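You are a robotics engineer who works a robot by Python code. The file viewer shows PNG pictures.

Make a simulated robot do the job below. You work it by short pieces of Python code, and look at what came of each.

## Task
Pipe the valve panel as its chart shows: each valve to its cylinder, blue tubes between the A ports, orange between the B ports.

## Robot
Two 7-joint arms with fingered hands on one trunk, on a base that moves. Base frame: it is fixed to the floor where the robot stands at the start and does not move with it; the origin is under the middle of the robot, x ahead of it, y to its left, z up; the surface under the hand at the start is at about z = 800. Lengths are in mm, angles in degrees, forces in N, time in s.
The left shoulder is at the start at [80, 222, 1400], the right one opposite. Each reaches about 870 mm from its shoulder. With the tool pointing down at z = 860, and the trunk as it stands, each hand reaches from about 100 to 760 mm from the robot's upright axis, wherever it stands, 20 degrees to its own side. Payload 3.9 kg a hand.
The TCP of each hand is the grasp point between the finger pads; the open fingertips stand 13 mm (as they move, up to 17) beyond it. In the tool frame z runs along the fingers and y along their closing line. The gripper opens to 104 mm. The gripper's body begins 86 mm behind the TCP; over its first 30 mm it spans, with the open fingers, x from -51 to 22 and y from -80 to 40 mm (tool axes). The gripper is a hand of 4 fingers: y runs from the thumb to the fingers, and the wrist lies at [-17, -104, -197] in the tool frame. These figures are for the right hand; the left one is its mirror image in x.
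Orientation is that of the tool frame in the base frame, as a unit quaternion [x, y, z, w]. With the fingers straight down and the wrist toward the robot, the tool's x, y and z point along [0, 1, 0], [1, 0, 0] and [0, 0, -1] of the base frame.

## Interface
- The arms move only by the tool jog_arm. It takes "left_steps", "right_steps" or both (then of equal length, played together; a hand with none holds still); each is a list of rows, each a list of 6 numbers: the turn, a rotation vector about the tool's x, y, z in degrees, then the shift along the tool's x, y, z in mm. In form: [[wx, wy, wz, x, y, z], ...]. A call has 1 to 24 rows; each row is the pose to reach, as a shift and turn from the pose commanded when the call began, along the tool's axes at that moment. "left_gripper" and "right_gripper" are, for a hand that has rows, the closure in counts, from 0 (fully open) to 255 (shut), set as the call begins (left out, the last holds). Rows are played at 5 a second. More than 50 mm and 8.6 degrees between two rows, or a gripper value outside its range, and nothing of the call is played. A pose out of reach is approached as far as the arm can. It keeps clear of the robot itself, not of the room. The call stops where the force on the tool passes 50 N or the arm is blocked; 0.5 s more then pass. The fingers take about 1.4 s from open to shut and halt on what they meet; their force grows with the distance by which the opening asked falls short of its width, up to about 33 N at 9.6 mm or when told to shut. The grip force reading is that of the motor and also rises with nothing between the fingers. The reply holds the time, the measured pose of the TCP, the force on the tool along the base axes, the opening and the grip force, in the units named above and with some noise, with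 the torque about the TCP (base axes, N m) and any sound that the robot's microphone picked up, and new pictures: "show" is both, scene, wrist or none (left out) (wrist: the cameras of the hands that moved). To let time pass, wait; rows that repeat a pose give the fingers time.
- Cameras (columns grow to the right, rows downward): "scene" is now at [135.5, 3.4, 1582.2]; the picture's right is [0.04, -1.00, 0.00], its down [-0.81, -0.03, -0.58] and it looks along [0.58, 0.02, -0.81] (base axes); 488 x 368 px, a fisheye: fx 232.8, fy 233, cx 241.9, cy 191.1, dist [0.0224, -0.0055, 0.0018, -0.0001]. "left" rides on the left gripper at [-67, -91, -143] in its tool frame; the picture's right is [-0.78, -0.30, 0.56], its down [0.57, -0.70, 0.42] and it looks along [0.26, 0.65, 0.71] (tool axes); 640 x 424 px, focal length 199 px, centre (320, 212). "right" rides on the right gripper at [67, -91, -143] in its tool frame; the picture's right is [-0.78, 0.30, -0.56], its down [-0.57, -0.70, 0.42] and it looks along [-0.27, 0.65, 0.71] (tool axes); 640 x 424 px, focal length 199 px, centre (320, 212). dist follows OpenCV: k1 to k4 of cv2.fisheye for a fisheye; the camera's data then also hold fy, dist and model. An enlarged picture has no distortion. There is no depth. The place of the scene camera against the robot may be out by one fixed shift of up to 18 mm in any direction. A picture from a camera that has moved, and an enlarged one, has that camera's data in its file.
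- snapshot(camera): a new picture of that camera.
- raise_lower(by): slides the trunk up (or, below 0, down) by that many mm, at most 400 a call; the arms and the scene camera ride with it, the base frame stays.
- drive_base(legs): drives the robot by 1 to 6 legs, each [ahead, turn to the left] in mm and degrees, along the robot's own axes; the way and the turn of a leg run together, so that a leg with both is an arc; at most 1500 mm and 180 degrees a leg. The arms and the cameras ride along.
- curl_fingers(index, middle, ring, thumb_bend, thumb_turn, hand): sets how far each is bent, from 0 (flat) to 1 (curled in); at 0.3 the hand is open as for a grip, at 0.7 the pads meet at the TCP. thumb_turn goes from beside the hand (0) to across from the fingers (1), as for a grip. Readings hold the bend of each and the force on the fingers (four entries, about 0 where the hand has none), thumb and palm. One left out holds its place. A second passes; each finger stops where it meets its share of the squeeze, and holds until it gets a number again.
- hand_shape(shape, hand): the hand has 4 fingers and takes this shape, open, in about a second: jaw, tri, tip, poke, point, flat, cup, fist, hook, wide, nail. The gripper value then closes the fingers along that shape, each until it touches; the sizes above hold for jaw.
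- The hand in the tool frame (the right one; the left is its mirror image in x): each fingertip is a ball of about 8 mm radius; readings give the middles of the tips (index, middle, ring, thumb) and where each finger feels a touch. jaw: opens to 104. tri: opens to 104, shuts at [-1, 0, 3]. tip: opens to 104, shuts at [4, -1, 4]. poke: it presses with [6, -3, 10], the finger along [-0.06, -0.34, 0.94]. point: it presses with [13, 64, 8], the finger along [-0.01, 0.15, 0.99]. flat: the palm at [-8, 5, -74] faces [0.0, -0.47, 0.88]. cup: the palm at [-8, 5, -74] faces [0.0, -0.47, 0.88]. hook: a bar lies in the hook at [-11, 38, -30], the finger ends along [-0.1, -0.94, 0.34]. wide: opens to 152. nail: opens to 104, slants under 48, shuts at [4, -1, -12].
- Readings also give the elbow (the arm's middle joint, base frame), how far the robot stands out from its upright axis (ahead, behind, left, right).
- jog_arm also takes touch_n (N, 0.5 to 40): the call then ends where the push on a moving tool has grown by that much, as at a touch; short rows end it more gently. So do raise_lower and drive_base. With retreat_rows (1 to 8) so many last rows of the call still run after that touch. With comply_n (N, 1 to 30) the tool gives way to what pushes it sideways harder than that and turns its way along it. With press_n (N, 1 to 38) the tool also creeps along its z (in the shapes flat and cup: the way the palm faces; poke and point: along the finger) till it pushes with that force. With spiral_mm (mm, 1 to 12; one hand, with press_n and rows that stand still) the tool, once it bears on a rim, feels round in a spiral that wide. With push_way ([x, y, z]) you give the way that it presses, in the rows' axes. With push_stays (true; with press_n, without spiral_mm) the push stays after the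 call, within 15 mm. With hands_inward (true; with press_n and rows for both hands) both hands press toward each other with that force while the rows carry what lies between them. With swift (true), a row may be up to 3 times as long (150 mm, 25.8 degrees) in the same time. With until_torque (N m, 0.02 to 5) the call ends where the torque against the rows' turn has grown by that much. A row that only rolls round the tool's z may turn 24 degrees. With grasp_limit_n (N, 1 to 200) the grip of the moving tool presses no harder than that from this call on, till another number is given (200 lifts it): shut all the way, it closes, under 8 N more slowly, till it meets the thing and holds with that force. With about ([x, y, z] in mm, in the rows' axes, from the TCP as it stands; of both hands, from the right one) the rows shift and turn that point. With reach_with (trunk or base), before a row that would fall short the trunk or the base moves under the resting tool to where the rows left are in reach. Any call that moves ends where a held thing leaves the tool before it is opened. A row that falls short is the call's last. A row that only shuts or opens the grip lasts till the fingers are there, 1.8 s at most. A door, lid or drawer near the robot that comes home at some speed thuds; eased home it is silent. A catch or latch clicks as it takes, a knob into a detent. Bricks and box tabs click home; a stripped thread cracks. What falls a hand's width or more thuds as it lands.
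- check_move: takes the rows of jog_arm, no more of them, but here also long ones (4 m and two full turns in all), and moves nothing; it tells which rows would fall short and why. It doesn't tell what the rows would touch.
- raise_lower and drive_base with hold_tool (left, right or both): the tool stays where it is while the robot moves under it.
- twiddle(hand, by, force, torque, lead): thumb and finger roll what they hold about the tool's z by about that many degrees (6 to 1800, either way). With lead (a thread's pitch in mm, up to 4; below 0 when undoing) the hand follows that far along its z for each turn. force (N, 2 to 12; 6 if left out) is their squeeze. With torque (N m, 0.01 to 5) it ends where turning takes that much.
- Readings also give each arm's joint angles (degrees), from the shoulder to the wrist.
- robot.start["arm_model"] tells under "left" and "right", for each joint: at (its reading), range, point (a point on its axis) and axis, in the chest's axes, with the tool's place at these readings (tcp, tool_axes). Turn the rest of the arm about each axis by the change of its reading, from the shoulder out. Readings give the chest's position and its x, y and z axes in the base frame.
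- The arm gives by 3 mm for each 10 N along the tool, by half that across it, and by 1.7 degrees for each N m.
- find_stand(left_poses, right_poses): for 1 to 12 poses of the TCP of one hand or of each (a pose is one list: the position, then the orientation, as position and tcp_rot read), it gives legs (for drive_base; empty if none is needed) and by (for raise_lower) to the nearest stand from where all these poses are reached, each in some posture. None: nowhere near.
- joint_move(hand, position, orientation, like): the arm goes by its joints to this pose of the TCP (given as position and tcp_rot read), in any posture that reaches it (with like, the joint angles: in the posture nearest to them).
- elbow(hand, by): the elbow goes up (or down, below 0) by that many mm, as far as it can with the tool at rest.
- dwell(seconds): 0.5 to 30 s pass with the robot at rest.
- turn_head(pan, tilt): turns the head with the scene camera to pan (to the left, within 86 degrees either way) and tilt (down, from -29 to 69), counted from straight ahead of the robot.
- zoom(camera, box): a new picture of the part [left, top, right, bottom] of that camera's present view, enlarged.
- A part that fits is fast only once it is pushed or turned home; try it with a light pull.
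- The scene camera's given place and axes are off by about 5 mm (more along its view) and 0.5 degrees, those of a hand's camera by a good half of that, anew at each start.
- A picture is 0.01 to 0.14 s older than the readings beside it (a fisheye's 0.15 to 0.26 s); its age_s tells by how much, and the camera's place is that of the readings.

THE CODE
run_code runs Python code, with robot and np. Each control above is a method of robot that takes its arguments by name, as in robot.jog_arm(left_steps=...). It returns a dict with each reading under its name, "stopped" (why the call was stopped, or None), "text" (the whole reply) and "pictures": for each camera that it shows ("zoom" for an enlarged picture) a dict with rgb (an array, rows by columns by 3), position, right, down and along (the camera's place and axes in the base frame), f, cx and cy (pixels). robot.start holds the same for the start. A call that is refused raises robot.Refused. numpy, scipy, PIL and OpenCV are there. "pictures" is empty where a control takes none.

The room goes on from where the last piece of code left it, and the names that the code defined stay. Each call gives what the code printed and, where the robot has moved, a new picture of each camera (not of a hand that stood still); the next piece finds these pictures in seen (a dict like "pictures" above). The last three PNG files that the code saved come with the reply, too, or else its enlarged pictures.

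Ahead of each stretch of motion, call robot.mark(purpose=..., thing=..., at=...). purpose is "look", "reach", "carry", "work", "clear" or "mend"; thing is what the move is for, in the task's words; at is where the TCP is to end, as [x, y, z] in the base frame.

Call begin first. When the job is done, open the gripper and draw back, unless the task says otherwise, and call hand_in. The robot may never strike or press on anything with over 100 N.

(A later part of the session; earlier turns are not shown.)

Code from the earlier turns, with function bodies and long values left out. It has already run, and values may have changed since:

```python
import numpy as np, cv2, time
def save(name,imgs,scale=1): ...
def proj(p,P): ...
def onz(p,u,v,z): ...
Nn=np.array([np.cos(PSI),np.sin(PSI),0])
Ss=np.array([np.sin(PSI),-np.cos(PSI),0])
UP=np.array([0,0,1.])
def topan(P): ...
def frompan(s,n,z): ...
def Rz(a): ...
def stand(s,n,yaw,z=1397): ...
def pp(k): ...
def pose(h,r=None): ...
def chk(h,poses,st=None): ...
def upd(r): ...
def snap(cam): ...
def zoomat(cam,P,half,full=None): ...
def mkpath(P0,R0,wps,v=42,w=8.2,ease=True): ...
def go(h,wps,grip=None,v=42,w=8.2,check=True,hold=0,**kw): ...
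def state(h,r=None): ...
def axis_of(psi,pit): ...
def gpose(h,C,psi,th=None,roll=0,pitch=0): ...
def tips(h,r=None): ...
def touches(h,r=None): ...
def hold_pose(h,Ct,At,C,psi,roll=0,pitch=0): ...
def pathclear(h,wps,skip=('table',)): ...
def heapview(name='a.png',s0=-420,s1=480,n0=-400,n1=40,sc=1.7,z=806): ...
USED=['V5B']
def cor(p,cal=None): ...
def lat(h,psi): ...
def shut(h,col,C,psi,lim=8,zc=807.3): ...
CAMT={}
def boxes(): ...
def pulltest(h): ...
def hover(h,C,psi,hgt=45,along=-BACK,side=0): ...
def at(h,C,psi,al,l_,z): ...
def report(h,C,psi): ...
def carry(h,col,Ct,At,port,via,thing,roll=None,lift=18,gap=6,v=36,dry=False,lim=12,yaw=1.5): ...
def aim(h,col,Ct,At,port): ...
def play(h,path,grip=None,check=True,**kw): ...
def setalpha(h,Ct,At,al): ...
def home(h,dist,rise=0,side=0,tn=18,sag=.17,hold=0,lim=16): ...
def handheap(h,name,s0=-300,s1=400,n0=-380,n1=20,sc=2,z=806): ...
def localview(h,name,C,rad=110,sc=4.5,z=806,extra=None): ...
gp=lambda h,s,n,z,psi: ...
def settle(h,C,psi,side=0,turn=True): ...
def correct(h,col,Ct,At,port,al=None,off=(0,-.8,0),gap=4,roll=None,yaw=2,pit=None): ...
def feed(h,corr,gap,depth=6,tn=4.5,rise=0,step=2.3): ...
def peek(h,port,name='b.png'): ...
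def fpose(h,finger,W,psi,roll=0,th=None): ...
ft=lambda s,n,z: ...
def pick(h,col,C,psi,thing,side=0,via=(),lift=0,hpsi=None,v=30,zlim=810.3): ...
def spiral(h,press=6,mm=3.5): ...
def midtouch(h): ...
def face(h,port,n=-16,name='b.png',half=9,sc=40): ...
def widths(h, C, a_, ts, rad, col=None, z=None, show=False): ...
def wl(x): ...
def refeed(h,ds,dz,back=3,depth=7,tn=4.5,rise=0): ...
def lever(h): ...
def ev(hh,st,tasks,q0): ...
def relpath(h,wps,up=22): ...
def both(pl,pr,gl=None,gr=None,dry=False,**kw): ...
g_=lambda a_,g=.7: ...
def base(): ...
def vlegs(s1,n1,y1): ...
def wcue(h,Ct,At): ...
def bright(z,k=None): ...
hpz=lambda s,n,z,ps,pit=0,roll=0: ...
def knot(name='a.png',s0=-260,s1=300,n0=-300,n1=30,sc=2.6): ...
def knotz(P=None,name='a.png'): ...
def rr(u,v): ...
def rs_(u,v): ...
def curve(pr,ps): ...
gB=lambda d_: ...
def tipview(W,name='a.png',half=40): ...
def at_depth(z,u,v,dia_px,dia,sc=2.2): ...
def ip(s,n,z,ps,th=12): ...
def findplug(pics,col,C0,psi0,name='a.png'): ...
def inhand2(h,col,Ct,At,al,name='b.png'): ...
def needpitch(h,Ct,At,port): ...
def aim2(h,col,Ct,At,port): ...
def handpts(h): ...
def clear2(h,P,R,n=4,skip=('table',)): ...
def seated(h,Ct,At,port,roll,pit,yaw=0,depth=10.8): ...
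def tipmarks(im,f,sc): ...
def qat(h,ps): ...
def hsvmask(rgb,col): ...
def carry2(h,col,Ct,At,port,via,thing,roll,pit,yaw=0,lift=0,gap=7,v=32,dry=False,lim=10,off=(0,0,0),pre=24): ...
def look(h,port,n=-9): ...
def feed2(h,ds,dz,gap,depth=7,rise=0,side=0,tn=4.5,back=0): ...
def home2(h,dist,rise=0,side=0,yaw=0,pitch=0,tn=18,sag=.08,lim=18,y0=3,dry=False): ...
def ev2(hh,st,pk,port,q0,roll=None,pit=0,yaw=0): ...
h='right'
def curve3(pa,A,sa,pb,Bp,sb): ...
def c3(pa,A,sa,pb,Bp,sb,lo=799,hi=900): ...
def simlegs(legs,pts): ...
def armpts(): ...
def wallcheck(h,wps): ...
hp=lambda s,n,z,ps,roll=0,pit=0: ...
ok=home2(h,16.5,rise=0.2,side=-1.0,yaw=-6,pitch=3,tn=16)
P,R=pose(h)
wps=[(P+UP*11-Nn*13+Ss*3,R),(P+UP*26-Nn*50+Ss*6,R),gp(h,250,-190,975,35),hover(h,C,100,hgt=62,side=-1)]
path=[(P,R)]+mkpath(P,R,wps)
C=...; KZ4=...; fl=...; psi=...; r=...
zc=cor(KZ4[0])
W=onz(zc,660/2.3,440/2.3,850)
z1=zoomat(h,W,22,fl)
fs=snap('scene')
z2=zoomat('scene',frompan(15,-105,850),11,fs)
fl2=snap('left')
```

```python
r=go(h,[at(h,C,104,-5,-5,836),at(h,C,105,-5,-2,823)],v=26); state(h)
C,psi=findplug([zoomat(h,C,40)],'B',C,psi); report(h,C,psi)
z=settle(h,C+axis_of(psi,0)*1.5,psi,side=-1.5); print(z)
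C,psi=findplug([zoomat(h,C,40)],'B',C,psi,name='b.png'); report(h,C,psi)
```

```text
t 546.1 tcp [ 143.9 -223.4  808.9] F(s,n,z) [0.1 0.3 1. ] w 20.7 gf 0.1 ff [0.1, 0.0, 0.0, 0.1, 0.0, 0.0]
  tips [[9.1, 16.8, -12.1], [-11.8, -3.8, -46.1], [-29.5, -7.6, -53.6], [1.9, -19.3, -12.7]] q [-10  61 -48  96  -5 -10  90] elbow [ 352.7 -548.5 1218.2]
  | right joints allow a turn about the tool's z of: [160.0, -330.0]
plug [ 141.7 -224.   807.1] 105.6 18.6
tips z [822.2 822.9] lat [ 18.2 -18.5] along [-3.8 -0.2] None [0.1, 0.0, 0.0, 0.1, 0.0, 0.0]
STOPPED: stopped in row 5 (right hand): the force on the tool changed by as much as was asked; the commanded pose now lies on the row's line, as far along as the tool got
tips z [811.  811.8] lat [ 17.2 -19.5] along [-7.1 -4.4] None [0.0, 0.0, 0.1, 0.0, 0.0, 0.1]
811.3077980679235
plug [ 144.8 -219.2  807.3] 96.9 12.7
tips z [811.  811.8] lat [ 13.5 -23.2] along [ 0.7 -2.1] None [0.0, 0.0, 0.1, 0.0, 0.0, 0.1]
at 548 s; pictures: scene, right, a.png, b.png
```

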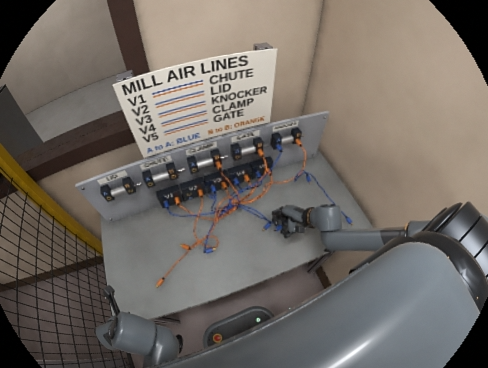

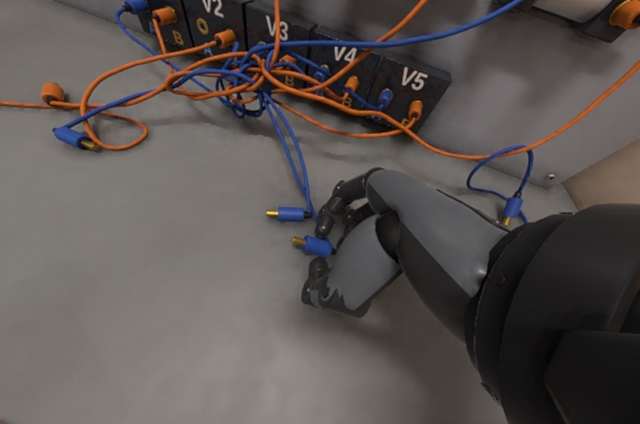

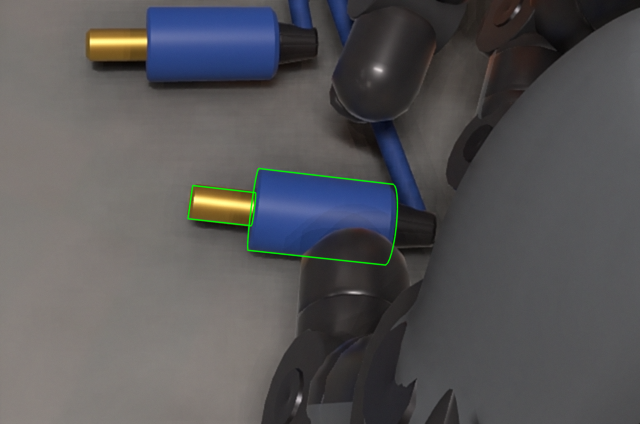

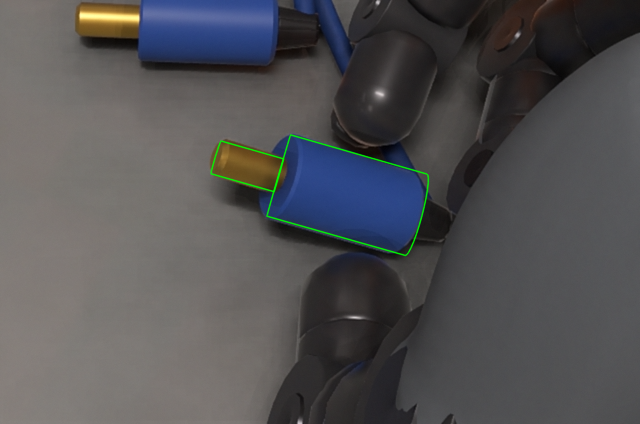

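```python
robot.mark(purpose='mend',thing='blue V5 plug turned clear of its tube',at=frompan(158,-232,800).tolist())
P,R=pose(h)
r=upd(robot.jog_arm(right_steps=[np.r_[0,0,0,R.T@(lat(h,100)*2.5-axis_of(100,0)*2+UP*1.5)].tolist()]*2,right_gripper=255,grasp_limit_n=4)); state(h); print(touches(h))
if touches(h) and touches(h)[0] and touches(h)[3]:
    M=midtouch(h); P,R=pose(h); out=[]
    for k,u in((.1,3),(.25,5),(.4,5),(.55,5),(.7,4.5),(.85,3),(.95,1),(1,-1)):
        Mk=Rz(54*k); out.append((M+Mk@(P-M)+(Ss*13-Nn*12)*min(1,k*1.4)+UP*u,Mk@R))
    r=play(h,out); state(h); print(touches(h))
    C=midtouch(h); tipview(C,'a.png')
```

```text
t 549.1 tcp [ 149.7 -220.5  799. ] F(s,n,z) [ 0.3  0.7 -0.6] w 7.9 gf 3.7 ff [3.1, 0.0, 0.0, 0.0, 3.3, 0.1]
  tips [[9.3, 9.4, -11.7], [-11.1, -2.6, -53.4], [-30.5, -7.3, -59.8], [1.3, -14.9, -13.5]] q [ -8  60 -50  93  -4  -8  89] elbow [ 346.8 -544.5 1215.9]
  | right joints allow a turn about the tool's z of: [170.0, -360.0]
[[147.8, -215.4, 809.9], None, None, [152.3, -227.4, 810.8]]
t 551.2 tcp [ 162.4 -235.2  798.9] F(s,n,z) [-0.2 -1.1  3.6] w 7.9 gf 3.6 ff [3.1, 0.0, 0.0, 0.0, 4.6, 0.0]
  tips [[9.3, 9.4, -11.7], [-11.1, -2.6, -53.4], [-29.8, -6.1, -61.4], [1.1, -15.2, -14.0]] q [ 31  66 -93  71 -15  34  83] elbow [ 342.8 -409.5 1264.7]
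  | right joints allow a turn about the tool's z of: [220.0, -60.0]
[[158.6, -234.6, 809.4], None, None, [169.1, -239.0, 809.9]]
at 551 s; pictures: scene, right, a.png
```

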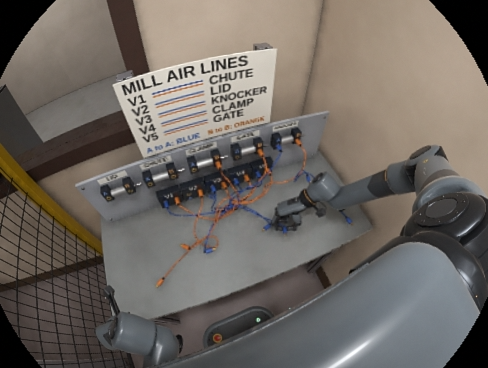

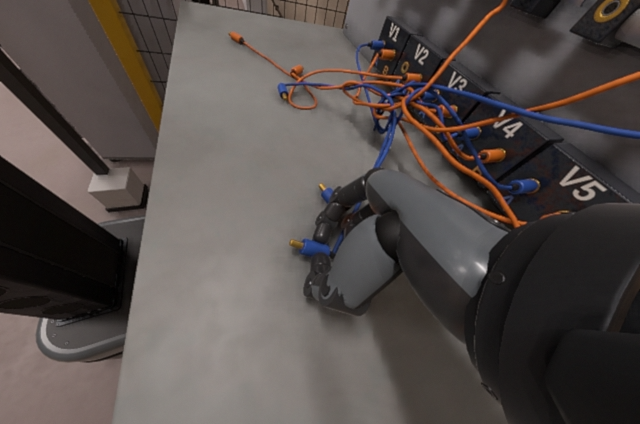

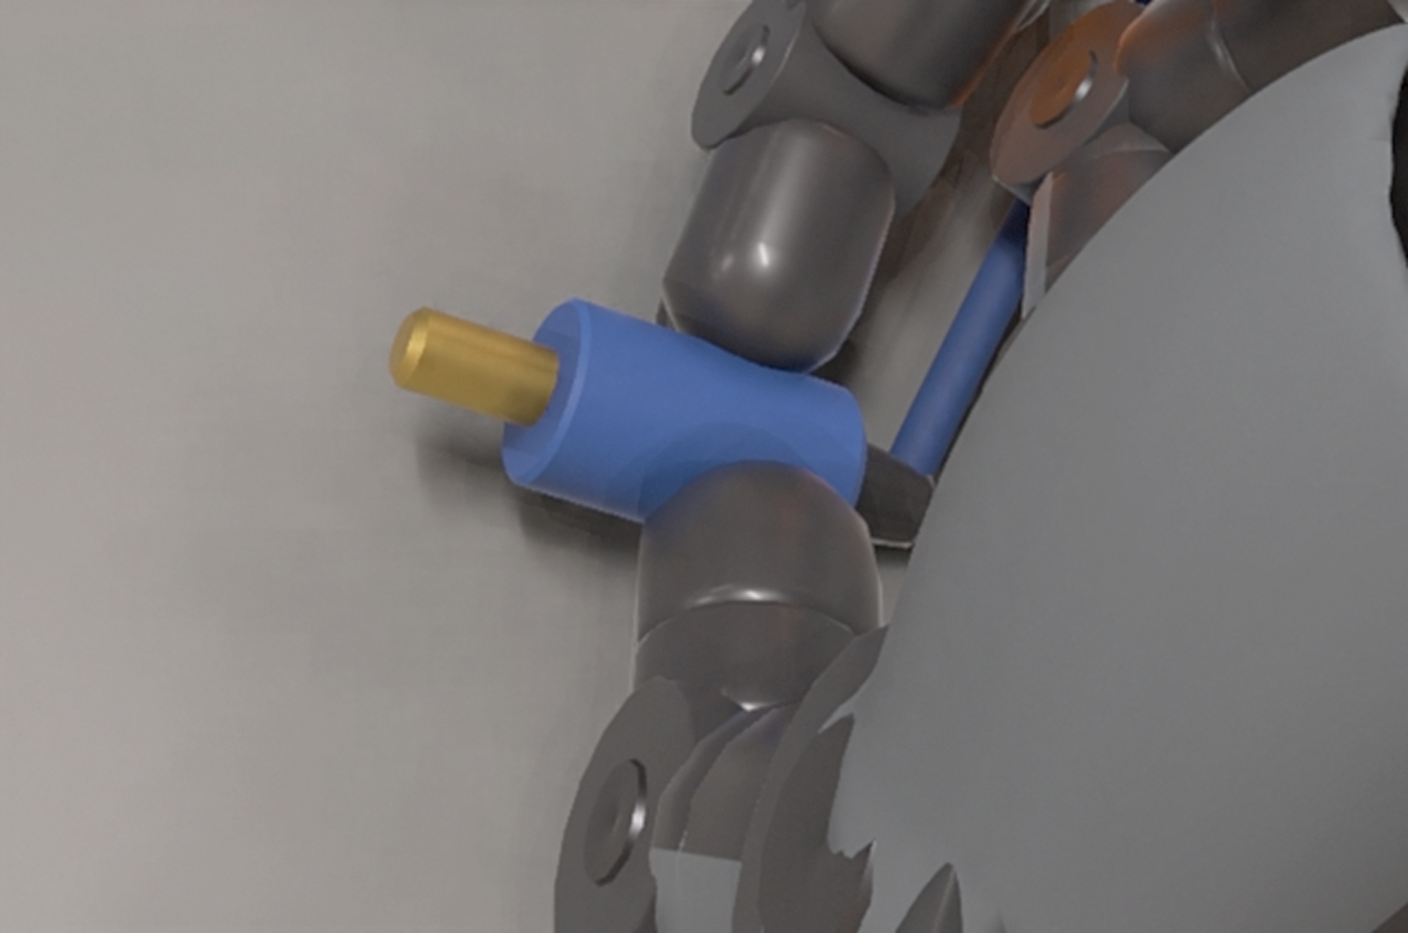

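```python
P,R=pose(h)
r=upd(robot.jog_arm(right_steps=[np.r_[0,0,0,R.T@(UP*.8)].tolist(),np.r_[0,0,0,R.T@(UP*1.5)].tolist(),np.r_[0,0,0,R.T@(UP*1.5)].tolist()],right_gripper=202))
C=frompan(161,-240,807); C,psi=findplug([zoomat(h,C,40)],'B',C,150); report(h,C,psi)
```

```text
plug [ 157.7 -237.1  807. ] 158.9 4.5
tips z [812.8 814.6] lat [ 17.7 -22.1] along [-5.1 -2.2] None [0.0, 0.0, 0.1, 0.1, 0.0, 0.1]
at 553 s; pictures: scene, right, a.png
```

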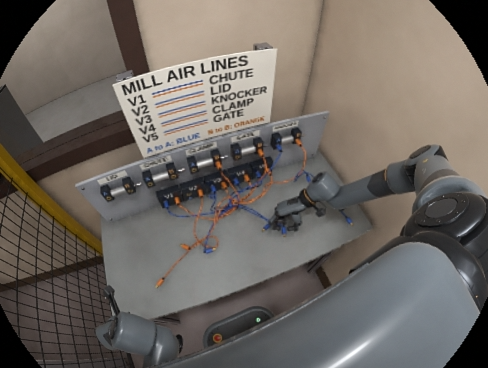

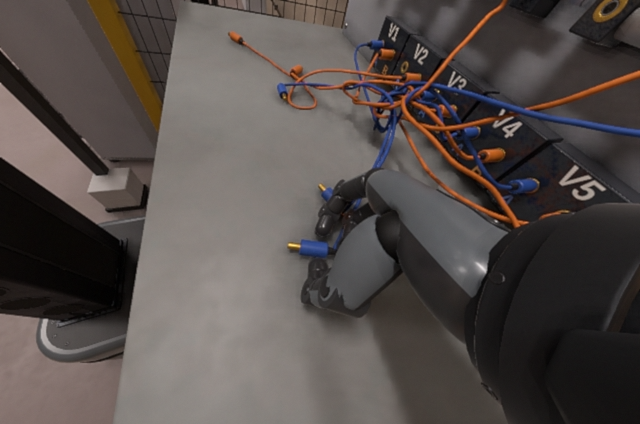

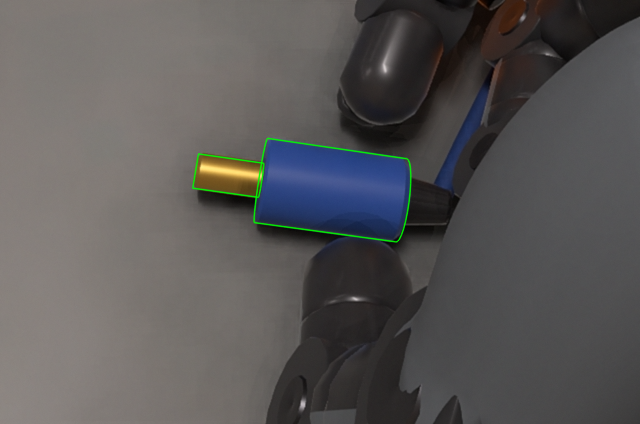

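```python
robot.mark(purpose='reach',thing='free plug of the blue V5 tube',at=C.tolist())
z=settle(h,C+axis_of(psi,0)*1.2,psi,side=-1); print(z)
if z<810.4: Ct,At,C,psi=shut(h,'B',C,psi)
else: tipview(C)
```

```text
STOPPED: stopped in row 4 (right hand): the force on the tool changed by as much as was asked; the commanded pose now lies on the row's line, as far along as the tool got
tips z [808.4 809.6] lat [ 19.  -20.9] along [-9.3 -6. ] [None, None, None, [175.7, -234.6, 799.0]] [0.1, 0.0, 0.1, 0.1, 0.5, 0.1]
809.0452064528594
t 556.0 tcp [ 160.8 -231.8  794.5] F(s,n,z) [ 0.3 -0.1  3.3] w 8.1 gf 8.4 ff [7.1, 0.1, 0.0, 0.0, 10.1, 0.0]
  tips [[8.1, 9.2, -11.8], [-11.4, -3.2, -55.6], [-30.0, -5.3, -63.2], [1.7, -15.0, -14.3]] q [ 30  64 -93  70 -14  34  82] elbow [ 339.4 -409.  1257.2]
  | right joints allow a turn about the tool's z of: [220.0, -60.0]
[[156.8, -229.3, 808.1], None, None, [168.3, -233.8, 805.1]]
plug [ 160.  -238.7  807.3] 163.2 13.3
[10.4 -4.4 -9.2] [0.858, -0.335, 0.389]
at 556 s; pictures: scene, right, b.png
```

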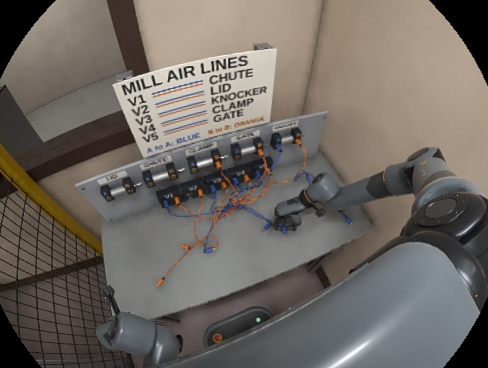

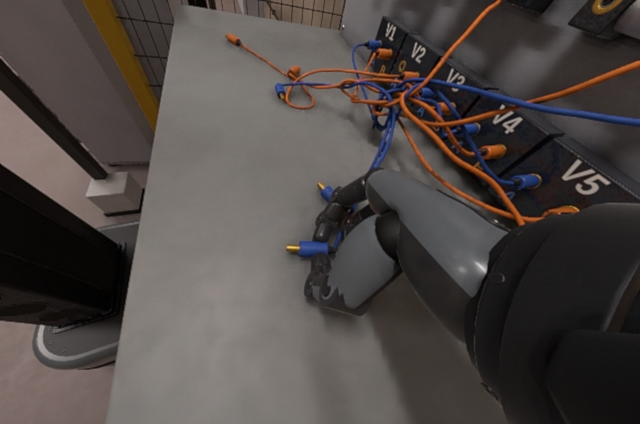

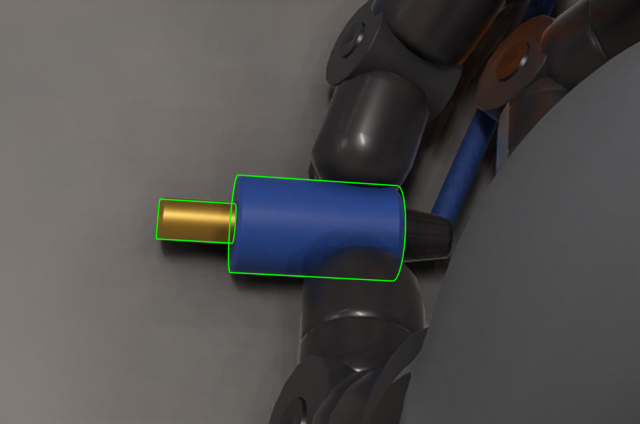

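```python
for roll in(28,):
    for pit,yaw in((0,-2),(2,-8)):
        ps=seated(h,Ct,At,'GAA',roll,pit,yaw); print(roll,pit,yaw,clear2(h,*ps,n=3),chk(h,[ps])[:90],'cam',topan(ps[0]+ps[1]@CAMT[h]['position']))
r=carry2(h,'B',Ct,At,'GAA',[(160,-218,850,118,.1),(145,-175,915,55,.5),(103,-105,972,10,1)],'blue plug of V5 to GATE A',roll=28,pit=1,yaw=-1.5,lift=16,lim=11,off=(1,-1.5,.8),v=30,gap=7)
if r is not None:
    look(h,'GAA'); heapview('b.png',-120,330,-320,20,3)
```

```text
28 0 -2 [(6.8, 'cam', 'chart'), (7.9, 'thip', 'GAA'), (10.1, 'thmid', 'GAA')] ok cam [  91.3   10.8 1143.7]
28 2 -8 [(5.9, 'thip', 'GAA'), (9.3, 'thmid', 'GAA'), (12.7, 'thip', 'CLArod')] ok cam [  93.6    3.6 1144.6]
rows 24 clear (24.5, 'thip', 'GAA') ok
t 561.3 tcp [ 75.7 -38.5 963.6] F(s,n,z) [-0.6  0.2 -0.3] w 6.3 gf 5.6 ff [5.4, 0.0, 0.0, 0.1, 4.9, 0.1]
  tips [[7.8, 8.5, -12.1], [-10.6, -1.5, -57.3], [-30.2, -5.3, -64.0], [-0.4, -14.5, -13.5]] q [ 23  37 -38  99  31 -95 167] elbow [ 248.3 -391.3 1169.3]
  | right joints allow a turn about the tool's z of: [50.0, -120.0]
port [ 80.1  -0.2 975.3] cam [  92.6  -12.  1146.1] view dir (s,z) [0.07, 1.0] midtouch [ 79.7 -39.1 975. ] level alpha at n=-7: -1.7, n=-18: 2.0
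at 561 s; pictures: scene, right, a.png, b.png
```

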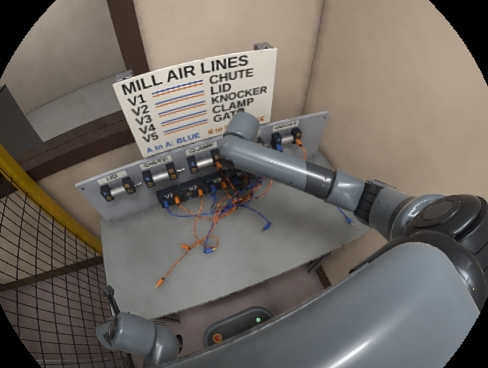

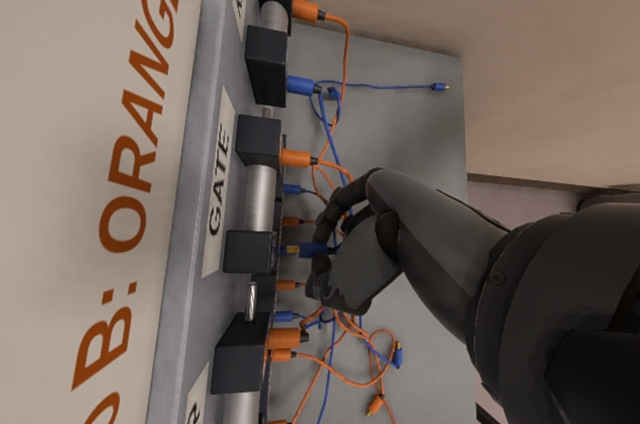

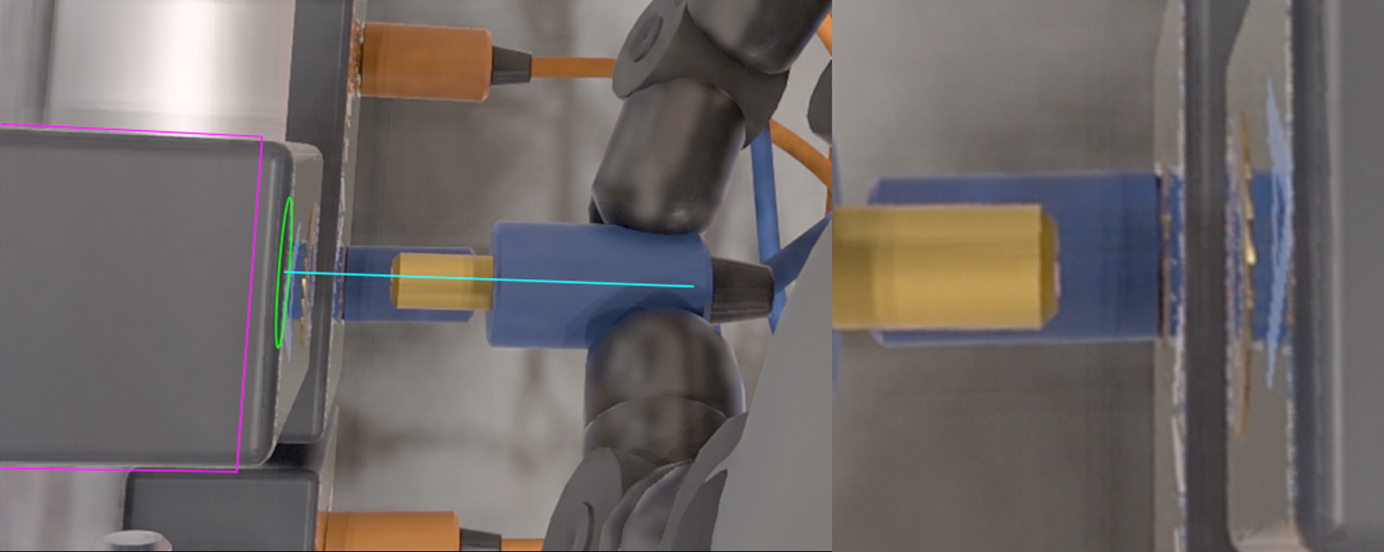

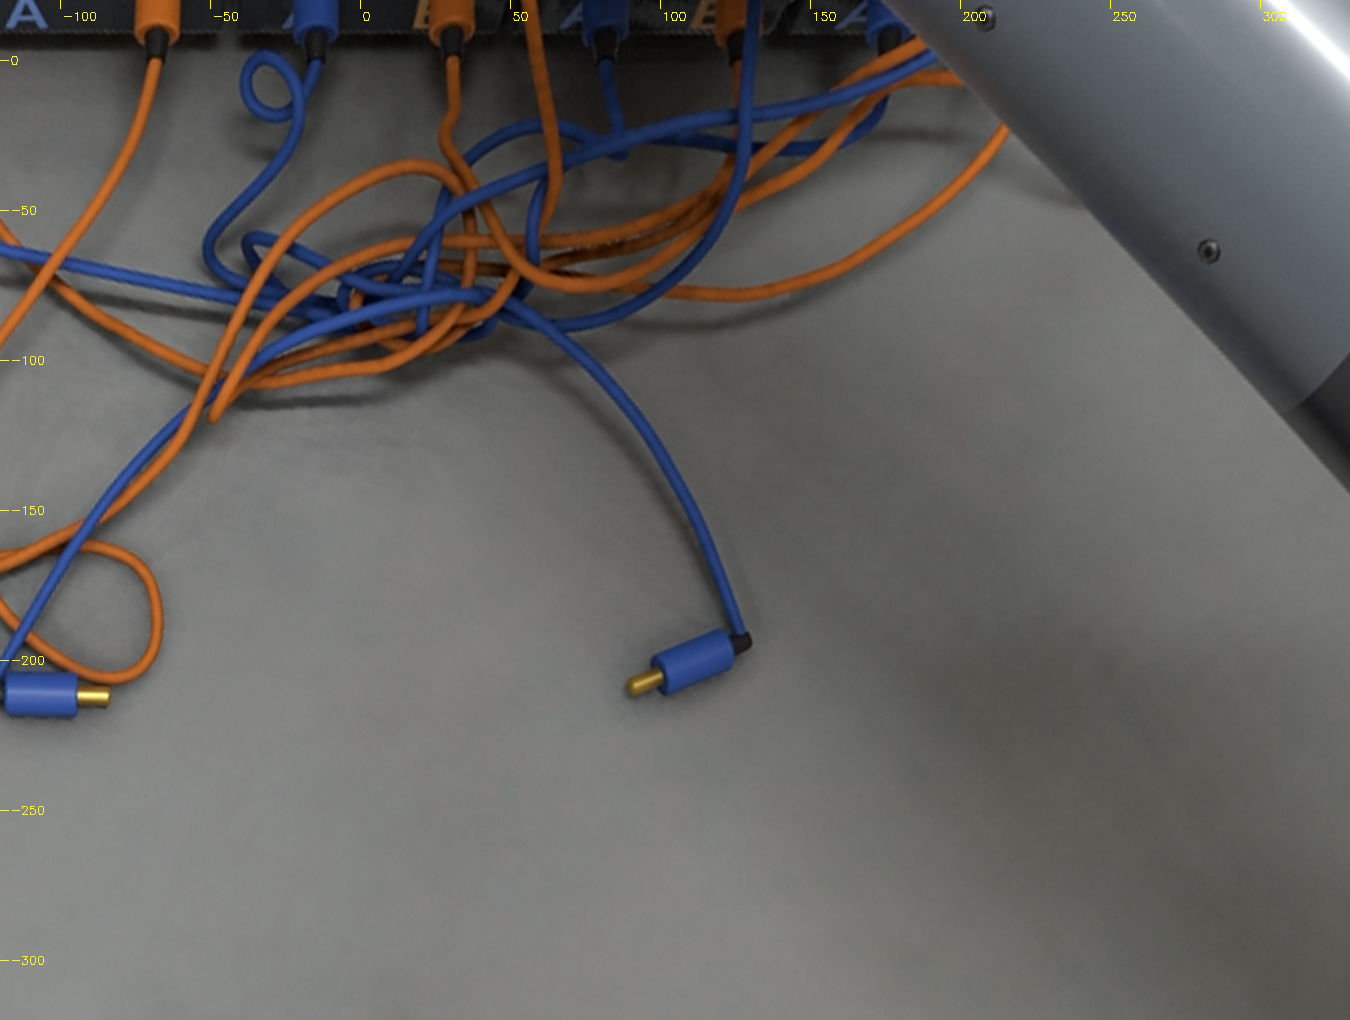

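```python
robot.mark(purpose='work',thing='push blue plug into GATE A',at=(pose(h)[0]+Nn*20).tolist())
d=feed2(h,.4,.7,8.9,depth=7,rise=.2,side=0); print(d); look(h,'GAA')
```

```text
STOPPED: stopped in row 9 (right hand): the force on the tool changed by as much as was asked; the commanded pose now lies on the row's line, as far along as the tool got
t 564.2 tcp [ 76.7 -26.  964.7] F(s,n,z) [ 1.1 -1.4  0.1] w 5.7 gf 11.1 ff [10.2, 0.0, 0.0, 0.0, 10.0, 0.0]
  tips [[7.8, 8.5, -12.1], [-10.6, -1.5, -57.3], [-30.2, -5.3, -64.0], [-1.6, -14.4, -12.9]] q [ 25  36 -38  95  31 -95 165] elbow [ 242.4 -383.5 1170.1]
  | right joints allow a turn about the tool's z of: [90.0, -120.0]
  | stopped in row 9 (right hand): the force on the tool changed by as much as was asked; the commanded pose now lies on the row's line, as far along as the tool got
moved [ 1.  12.5  1.1] [[84.1, -27.0, 970.2], None, None, [74.0, -25.4, 977.0]]
3.619158584019919
port [ 80.1  -0.2 975.3] cam [  94.3    4.  1146.4] view dir (s,z) [0.08, 1.0] midtouch [ 79.1 -26.2 973.6] level alpha at n=-7: 3.7, n=-18: 7.3
at 564 s; pictures: scene, right, a.png
```

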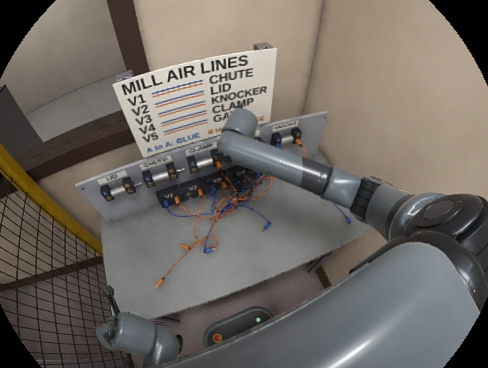

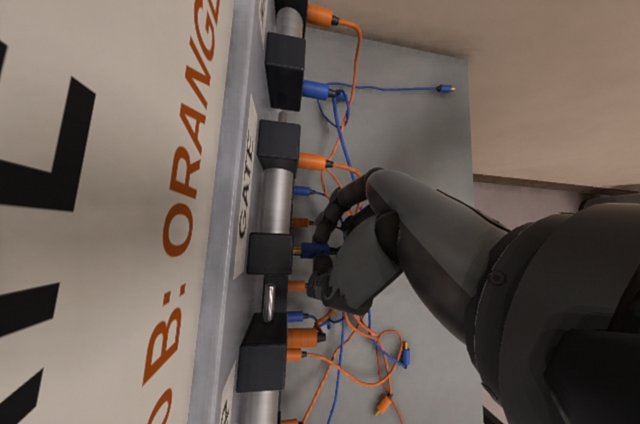

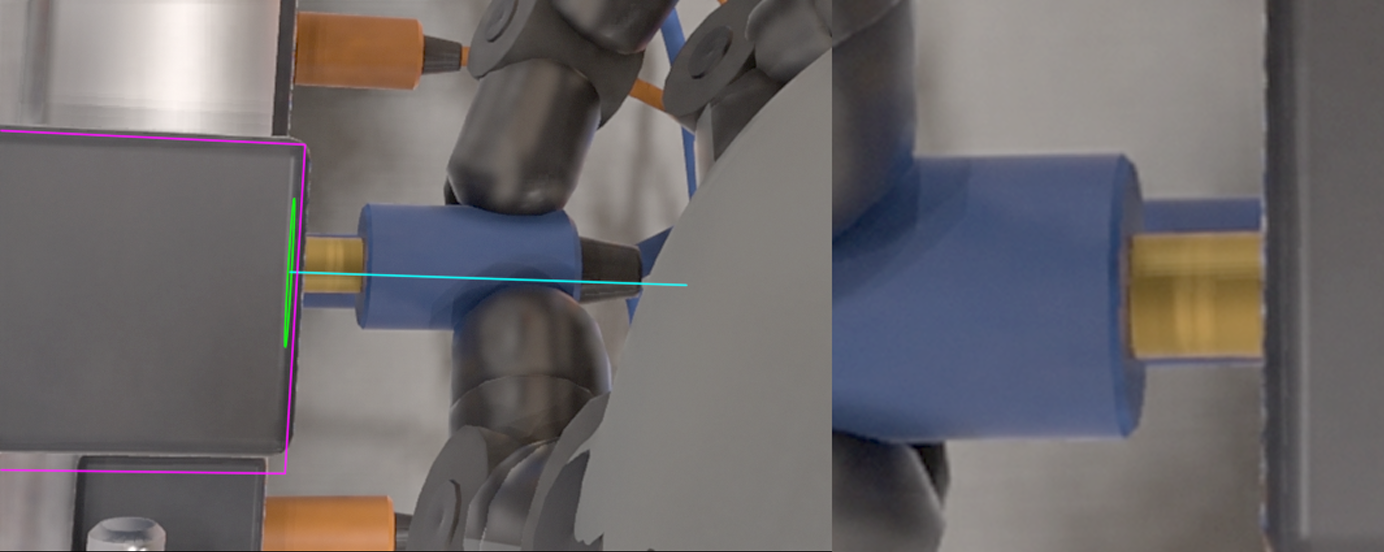

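```python
ok=home2(h,17,rise=0.2,side=0.2,yaw=-6,pitch=1,tn=16)
if ok: print('holds',pulltest(h))
look(h,'GAA')
```

```text
ok end clear [(4.8, 'thip', 'GAA'), (10.0, 'thmid', 'GAA'), (13.7, 'thip', 'CLArod')]
t 566.3 tcp [ 77.1 -12.3 964.8] F(s,n,z) [ -1.4 -12.   -1. ] w 4.7 gf 18.1 ff [17.8, 0.0, 0.0, 0.0, 17.8, 0.0]
  tips [[7.8, 8.5, -12.1], [-10.6, -1.5, -57.3], [-30.2, -5.3, -64.0], [-4.3, -11.7, -14.3]] q [ 25  28 -33  90  25 -97 166] elbow [ 212.9 -381.6 1155.5]
  | right joints allow a turn about the tool's z of: [80.0, -130.0]
  | heard: snap
moved [ 0.4 13.7  0.1] turn [ 0.9 -0.  -6.5] [[85.7, -14.4, 970.3], None, None, [74.0, -15.8, 975.5]]
F [ -1.4 -12.   -1. ] T [0.08, -0.02, -0.01] acts at (ds,dz) from tcp 1.0 6.0
pull: F [0.  3.3 0.5] moved [-2.1 -3.3  1.2] []
holds True
port [ 80.1  -0.2 975.3] cam [  95.8    7.6 1147.2] view dir (s,z) [0.09, 1.0] midtouch [ 77.7 -17.1 974.4] level alpha at n=-7: 4.9, n=-18: 8.5
at 567 s; pictures: scene, right, a.png
```

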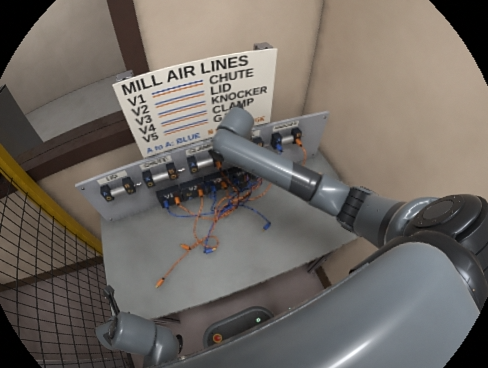

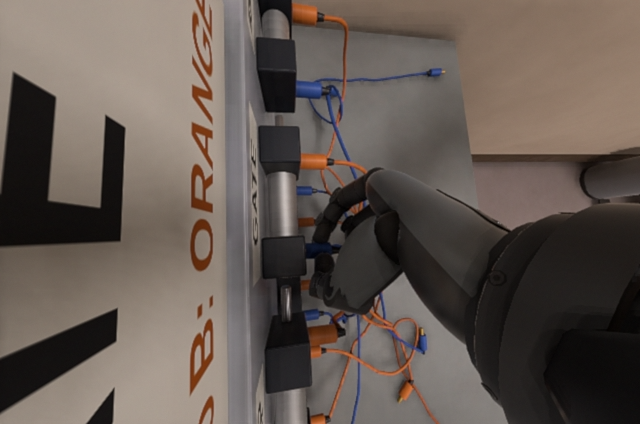

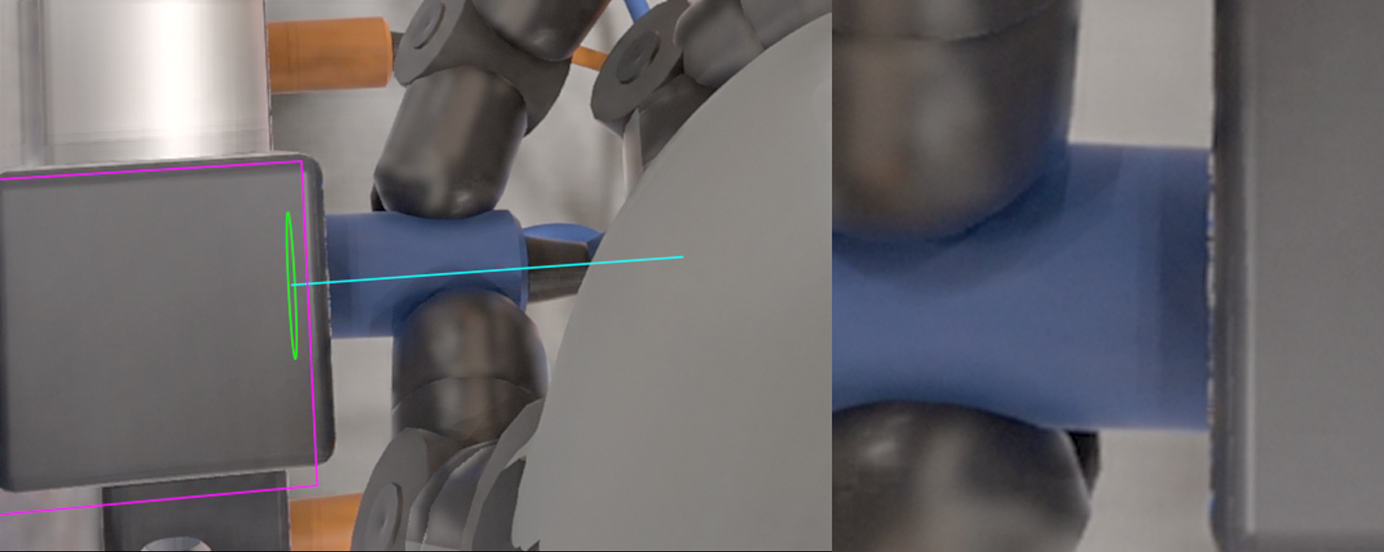

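```python
USED.append('GAA')
Cn=frompan(112,-199,807)
P,R=pose(h)
w1=[(P+UP*11-Nn*13+Ss*1,R),(P+UP*26-Nn*50+Ss*6,R),gp(h,115,-180,975,45),hover(h,Cn,116,hgt=55),at(h,Cn,116,-6,0,809)]
w2=[gp(h,105,-185,870,85),gpose(h,frompan(30,-150,950),30,roll=14),gpose(h,frompan(-55,-80,980),5,roll=28),gpose(h,pp('CLA')-Nn*36,-1.5,roll=28),gpose(h,pp('CLA')-Nn*17,-8,roll=28,pitch=1)]
path=mkpath(P,R,w1+w2,v=70,w=14); print(len(path),chk(h,path[::-1][::int(np.ceil(len(path)/24))][::-1]))
for yw in(4,15,25):
    st=stand(base()[0],base()[1],yw,1385); print(yw,chk(h,[gpose(h,pp('CLA')-Nn*17,-8,roll=28,pitch=1)],st)[:200])
USED.append('CLA')
for roll in(-22,-18,-14,-10):
    ps=gpose('left',pp('V2A')-Nn*20,8,roll=roll,pitch=6); print(roll,clear2('left',*ps,n=5))
USED.pop()
```

```text
22 ok
4 ok
15 ok
25 ok
-22 [(-2.9, 'ixpip', 'V1B'), (0.7, 'ixmid', 'V1B'), (2.7, 'thip', 'V2B'), (3.4, 'thip', 'valves'), (7.6, 'ixdip', 'V1B')]
-18 [(-2.6, 'ixpip', 'V1B'), (-0.1, 'ixmid', 'V1B'), (0.4, 'thip', 'V2B'), (3.0, 'thip', 'valves'), (6.7, 'ixdip', 'V1B')]
-14 [(-1.9, 'thip', 'V2B'), (-1.7, 'ixpip', 'V1B'), (-0.3, 'ixmid', 'V1B'), (2.7, 'thip', 'valves'), (5.0, 'cam', 'CLA')]
-10 [(-4.1, 'thip', 'V2B'), (0.0, 'ixpip', 'V1B'), (0.3, 'ixmid', 'V1B'), (2.0, 'cam', 'CLA'), (2.3, 'thip', 'valves')]
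at 567 s; pictures: scene
```

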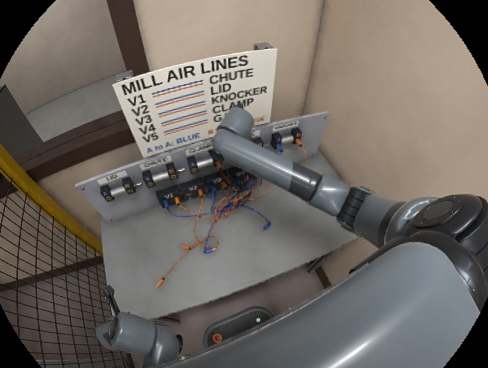

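```python
P,R=pose(h); C=frompan(112,-199,807); psi=116
wps=[(P+UP*11-Nn*13+Ss*1,R),(P+UP*26-Nn*50+Ss*6,R),gp(h,118,-195,975,48),hover(h,C,122,hgt=55,side=-1),at(h,C,128,-4,-4,836),at(h,C,128,-4,-1.5,825)]
path=[(P,R)]+mkpath(P,R,wps); wallcheck(h,wps)
robot.mark(purpose='clear',thing='plug in GATE A',at=wps[1][0].tolist())
r=play(h,path[:5],grip=203)
if not r['stopped']:
    robot.mark(purpose='reach',thing='free plug of the blue V4 tube',at=C.tolist())
    r=play(h,path[5:],grip=200); state(h)
    C,psi=findplug([zoomat(h,C,40)],'B',C,psi); report(h,C,psi)
```

```text
err 0.0 elbow max s 387.0 end [ 351. -452. 1246.] wrist [ 233. -246.  995.] q [ 17.  66. -75.  85. -16.   8. 103.] ok
t 573.3 tcp [ 114.1 -198.7  811.8] F(s,n,z) [ 0.2 -0.3 -0.3] w 21.9 gf 0.1 ff [0.0, 0.0, 0.0, 0.0, 0.1, 0.1]
  tips [[9.1, 18.0, -11.7], [-10.5, -3.6, -46.0], [-30.2, -6.8, -54.0], [-0.4, -20.4, -13.3]] q [ 17  67 -76  86 -13   7  99] elbow [ 356.3 -450.  1248.5]
  | right joints allow a turn about the tool's z of: [160.0, -100.0]
plug [ 108.5 -200.2  806.9] 116.7 8.7
tips z [824.6 825.5] lat [ 18.1 -20.9] along [-3.2 -9.8] None [0.0, 0.0, 0.0, 0.0, 0.1, 0.1]
at 573 s; pictures: scene, right, a.png
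```

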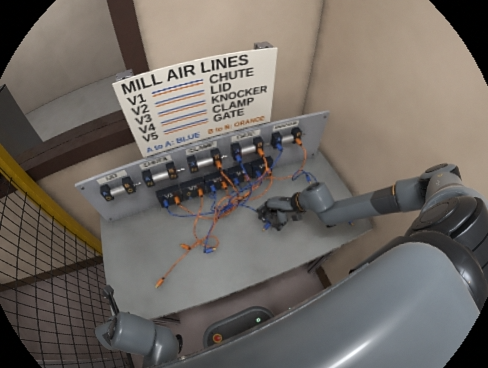

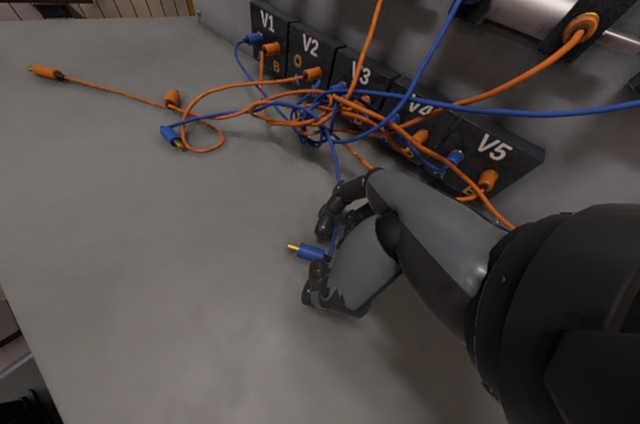

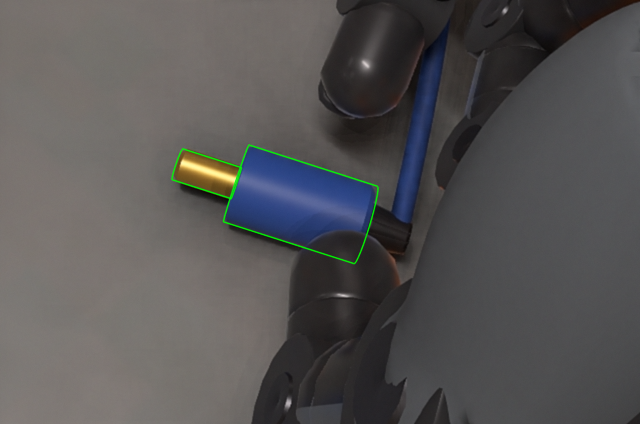

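```python
z=settle(h,C+axis_of(psi,0)*2.2,128,side=-1); print(z)
C2,psi2=findplug([zoomat(h,C,40)],'B',C,psi); report(h,C2,psi2)
al_=((tips(h)[[0,3]].mean(0)-C2)@axis_of(psi2,0))
if z<810.4 and -8<al_<-2 and abs(psi2-124)<14: Ct,At,C,psi=shut(h,'B',C2,psi2)
```

```text
STOPPED: stopped in row 7 (right hand): the force on the tool changed by as much as was asked; the commanded pose now lies on the row's line, as far along as the tool got
tips z [809.3 810.6] lat [ 18.4 -20.3] along [-7.2 -4.2] [None, None, None, [122.3, -207.6, 800.1]] [0.2, 0.0, 0.0, 0.1, 0.3, 0.0]
810.1224191920367
plug [ 108.9 -198.6  806.7] 120.4 5.7
tips z [809.3 810.6] lat [ 18.2 -20.6] along [-1.4 -3.6] [None, None, None, [122.3, -207.6, 800.1]] [0.2, 0.0, 0.0, 0.1, 0.3, 0.0]
t 576.5 tcp [ 111.7 -199.1  795.9] F(s,n,z) [ 0.5 -0.2  2.1] w 9.0 gf 4.2 ff [5.8, 0.0, 0.0, 0.1, 7.9, 0.1]
  tips [[7.7, 9.1, -11.9], [-11.2, -4.4, -50.0], [-30.2, -6.4, -57.7], [0.0, -14.9, -14.0]] q [ 16  63 -76  83 -12   7  98] elbow [ 345.2 -449.6 1233.4]
  | right joints allow a turn about the tool's z of: [200.0, -90.0]
[[107.5, -195.4, 809.3], None, None, [118.8, -204.1, 807.2]]
plug [ 110.3 -199.   807.3] 124.6 14.2
[  5.5  -0.3 -10.1] [0.896, -0.218, 0.387]
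at 576 s; pictures: scene, right, a.png, b.png
```

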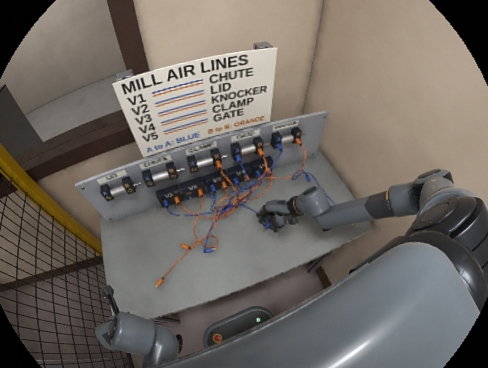

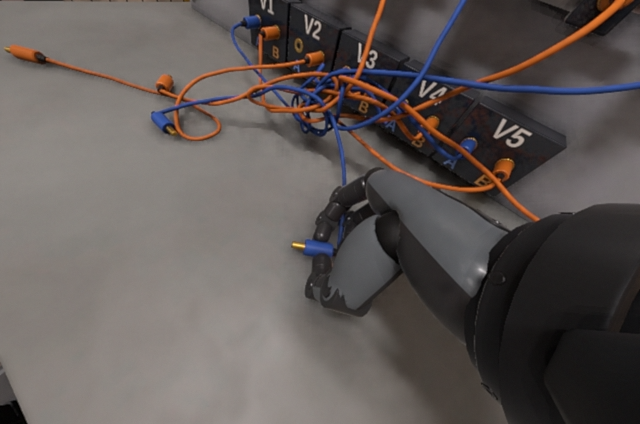

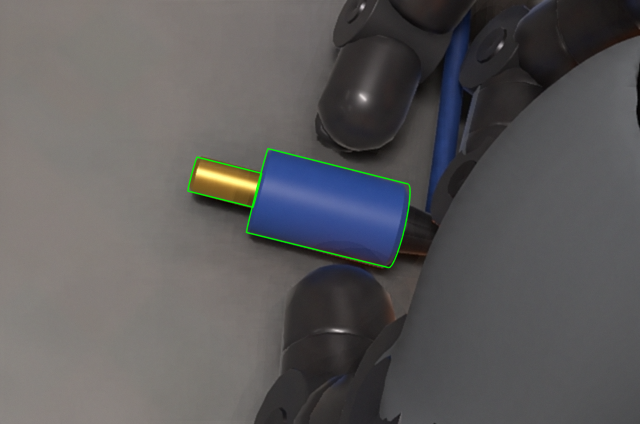

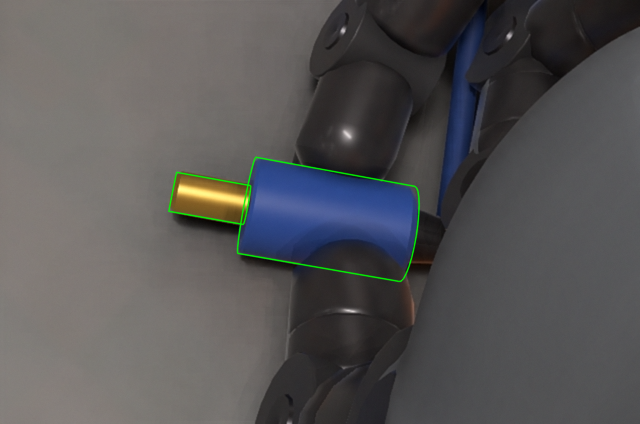

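```python
P,R=pose(h)
hp=lambda s,n,z,ps,roll=0,pit=0: hold_pose(h,Ct,At,frompan(s,n,z),ps,roll,pit)
wps=[(P+UP*16,R),hp(95,-200,868,85,3),hp(35,-180,935,38,14),hp(-30,-125,975,10,25)]
path=mkpath(P,R,wps,v=30); print(len(path),pathclear(h,wps))
robot.mark(purpose='carry',thing='blue plug of V4 to CLAMP A',at=(pp('CLA')-Nn*35).tolist())
r=play(h,path,grip=255,grasp_limit_n=11); state(h)
if not r['stopped']:
    r=go(h,[hp(-78,-72,988,0,28,1)],v=14,touch_n=4); state(h); print(touches(h))
    P,R=pose(h); z_=zoomat(h,P+R@Ct,36); save('a.png',[g_(z_['rgb'],.6)],1.5)
    heapview('b.png',-220,230,-320,20,3)
```

```text
16 (85.7, 'ixdip', 'plugCLB')
t 580.2 tcp [ -33.5 -126.7  963.9] F(s,n,z) [ 0.   0.  -0.5] w 5.7 gf 5.3 ff [7.5, 0.1, 0.0, 0.0, 7.1, 0.1]
  tips [[7.9, 7.3, -11.9], [-11.0, -2.5, -56.7], [-29.8, -5.7, -63.8], [0.0, -14.6, -12.7]] q [  15   26  -46  111   13 -102  158] elbow [ 210.  -436.4 1124.8]
  | right joints allow a turn about the tool's z of: [30.0, -120.0]
t 583.6 tcp [-83.4 -71.4 977.7] F(s,n,z) [ 0.7 -0.3 -1.9] w 5.3 gf 11.1 ff [11.1, 0.1, 0.0, 0.1, 9.4, 0.1]
  tips [[7.9, 7.3, -11.9], [-11.0, -2.5, -56.7], [-29.8, -5.7, -63.8], [-1.4, -14.1, -12.7]] q [  23   12  -41   96   10 -103  164] elbow [ 133.8 -400.7 1121.3]
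  | right joints allow a turn about the tool's z of: [30.0, -150.0]
[[-73.0, -71.5, 984.8], None, None, [-85.7, -72.9, 990.5]]
at 584 s; pictures: scene, right, a.png, b.png
```

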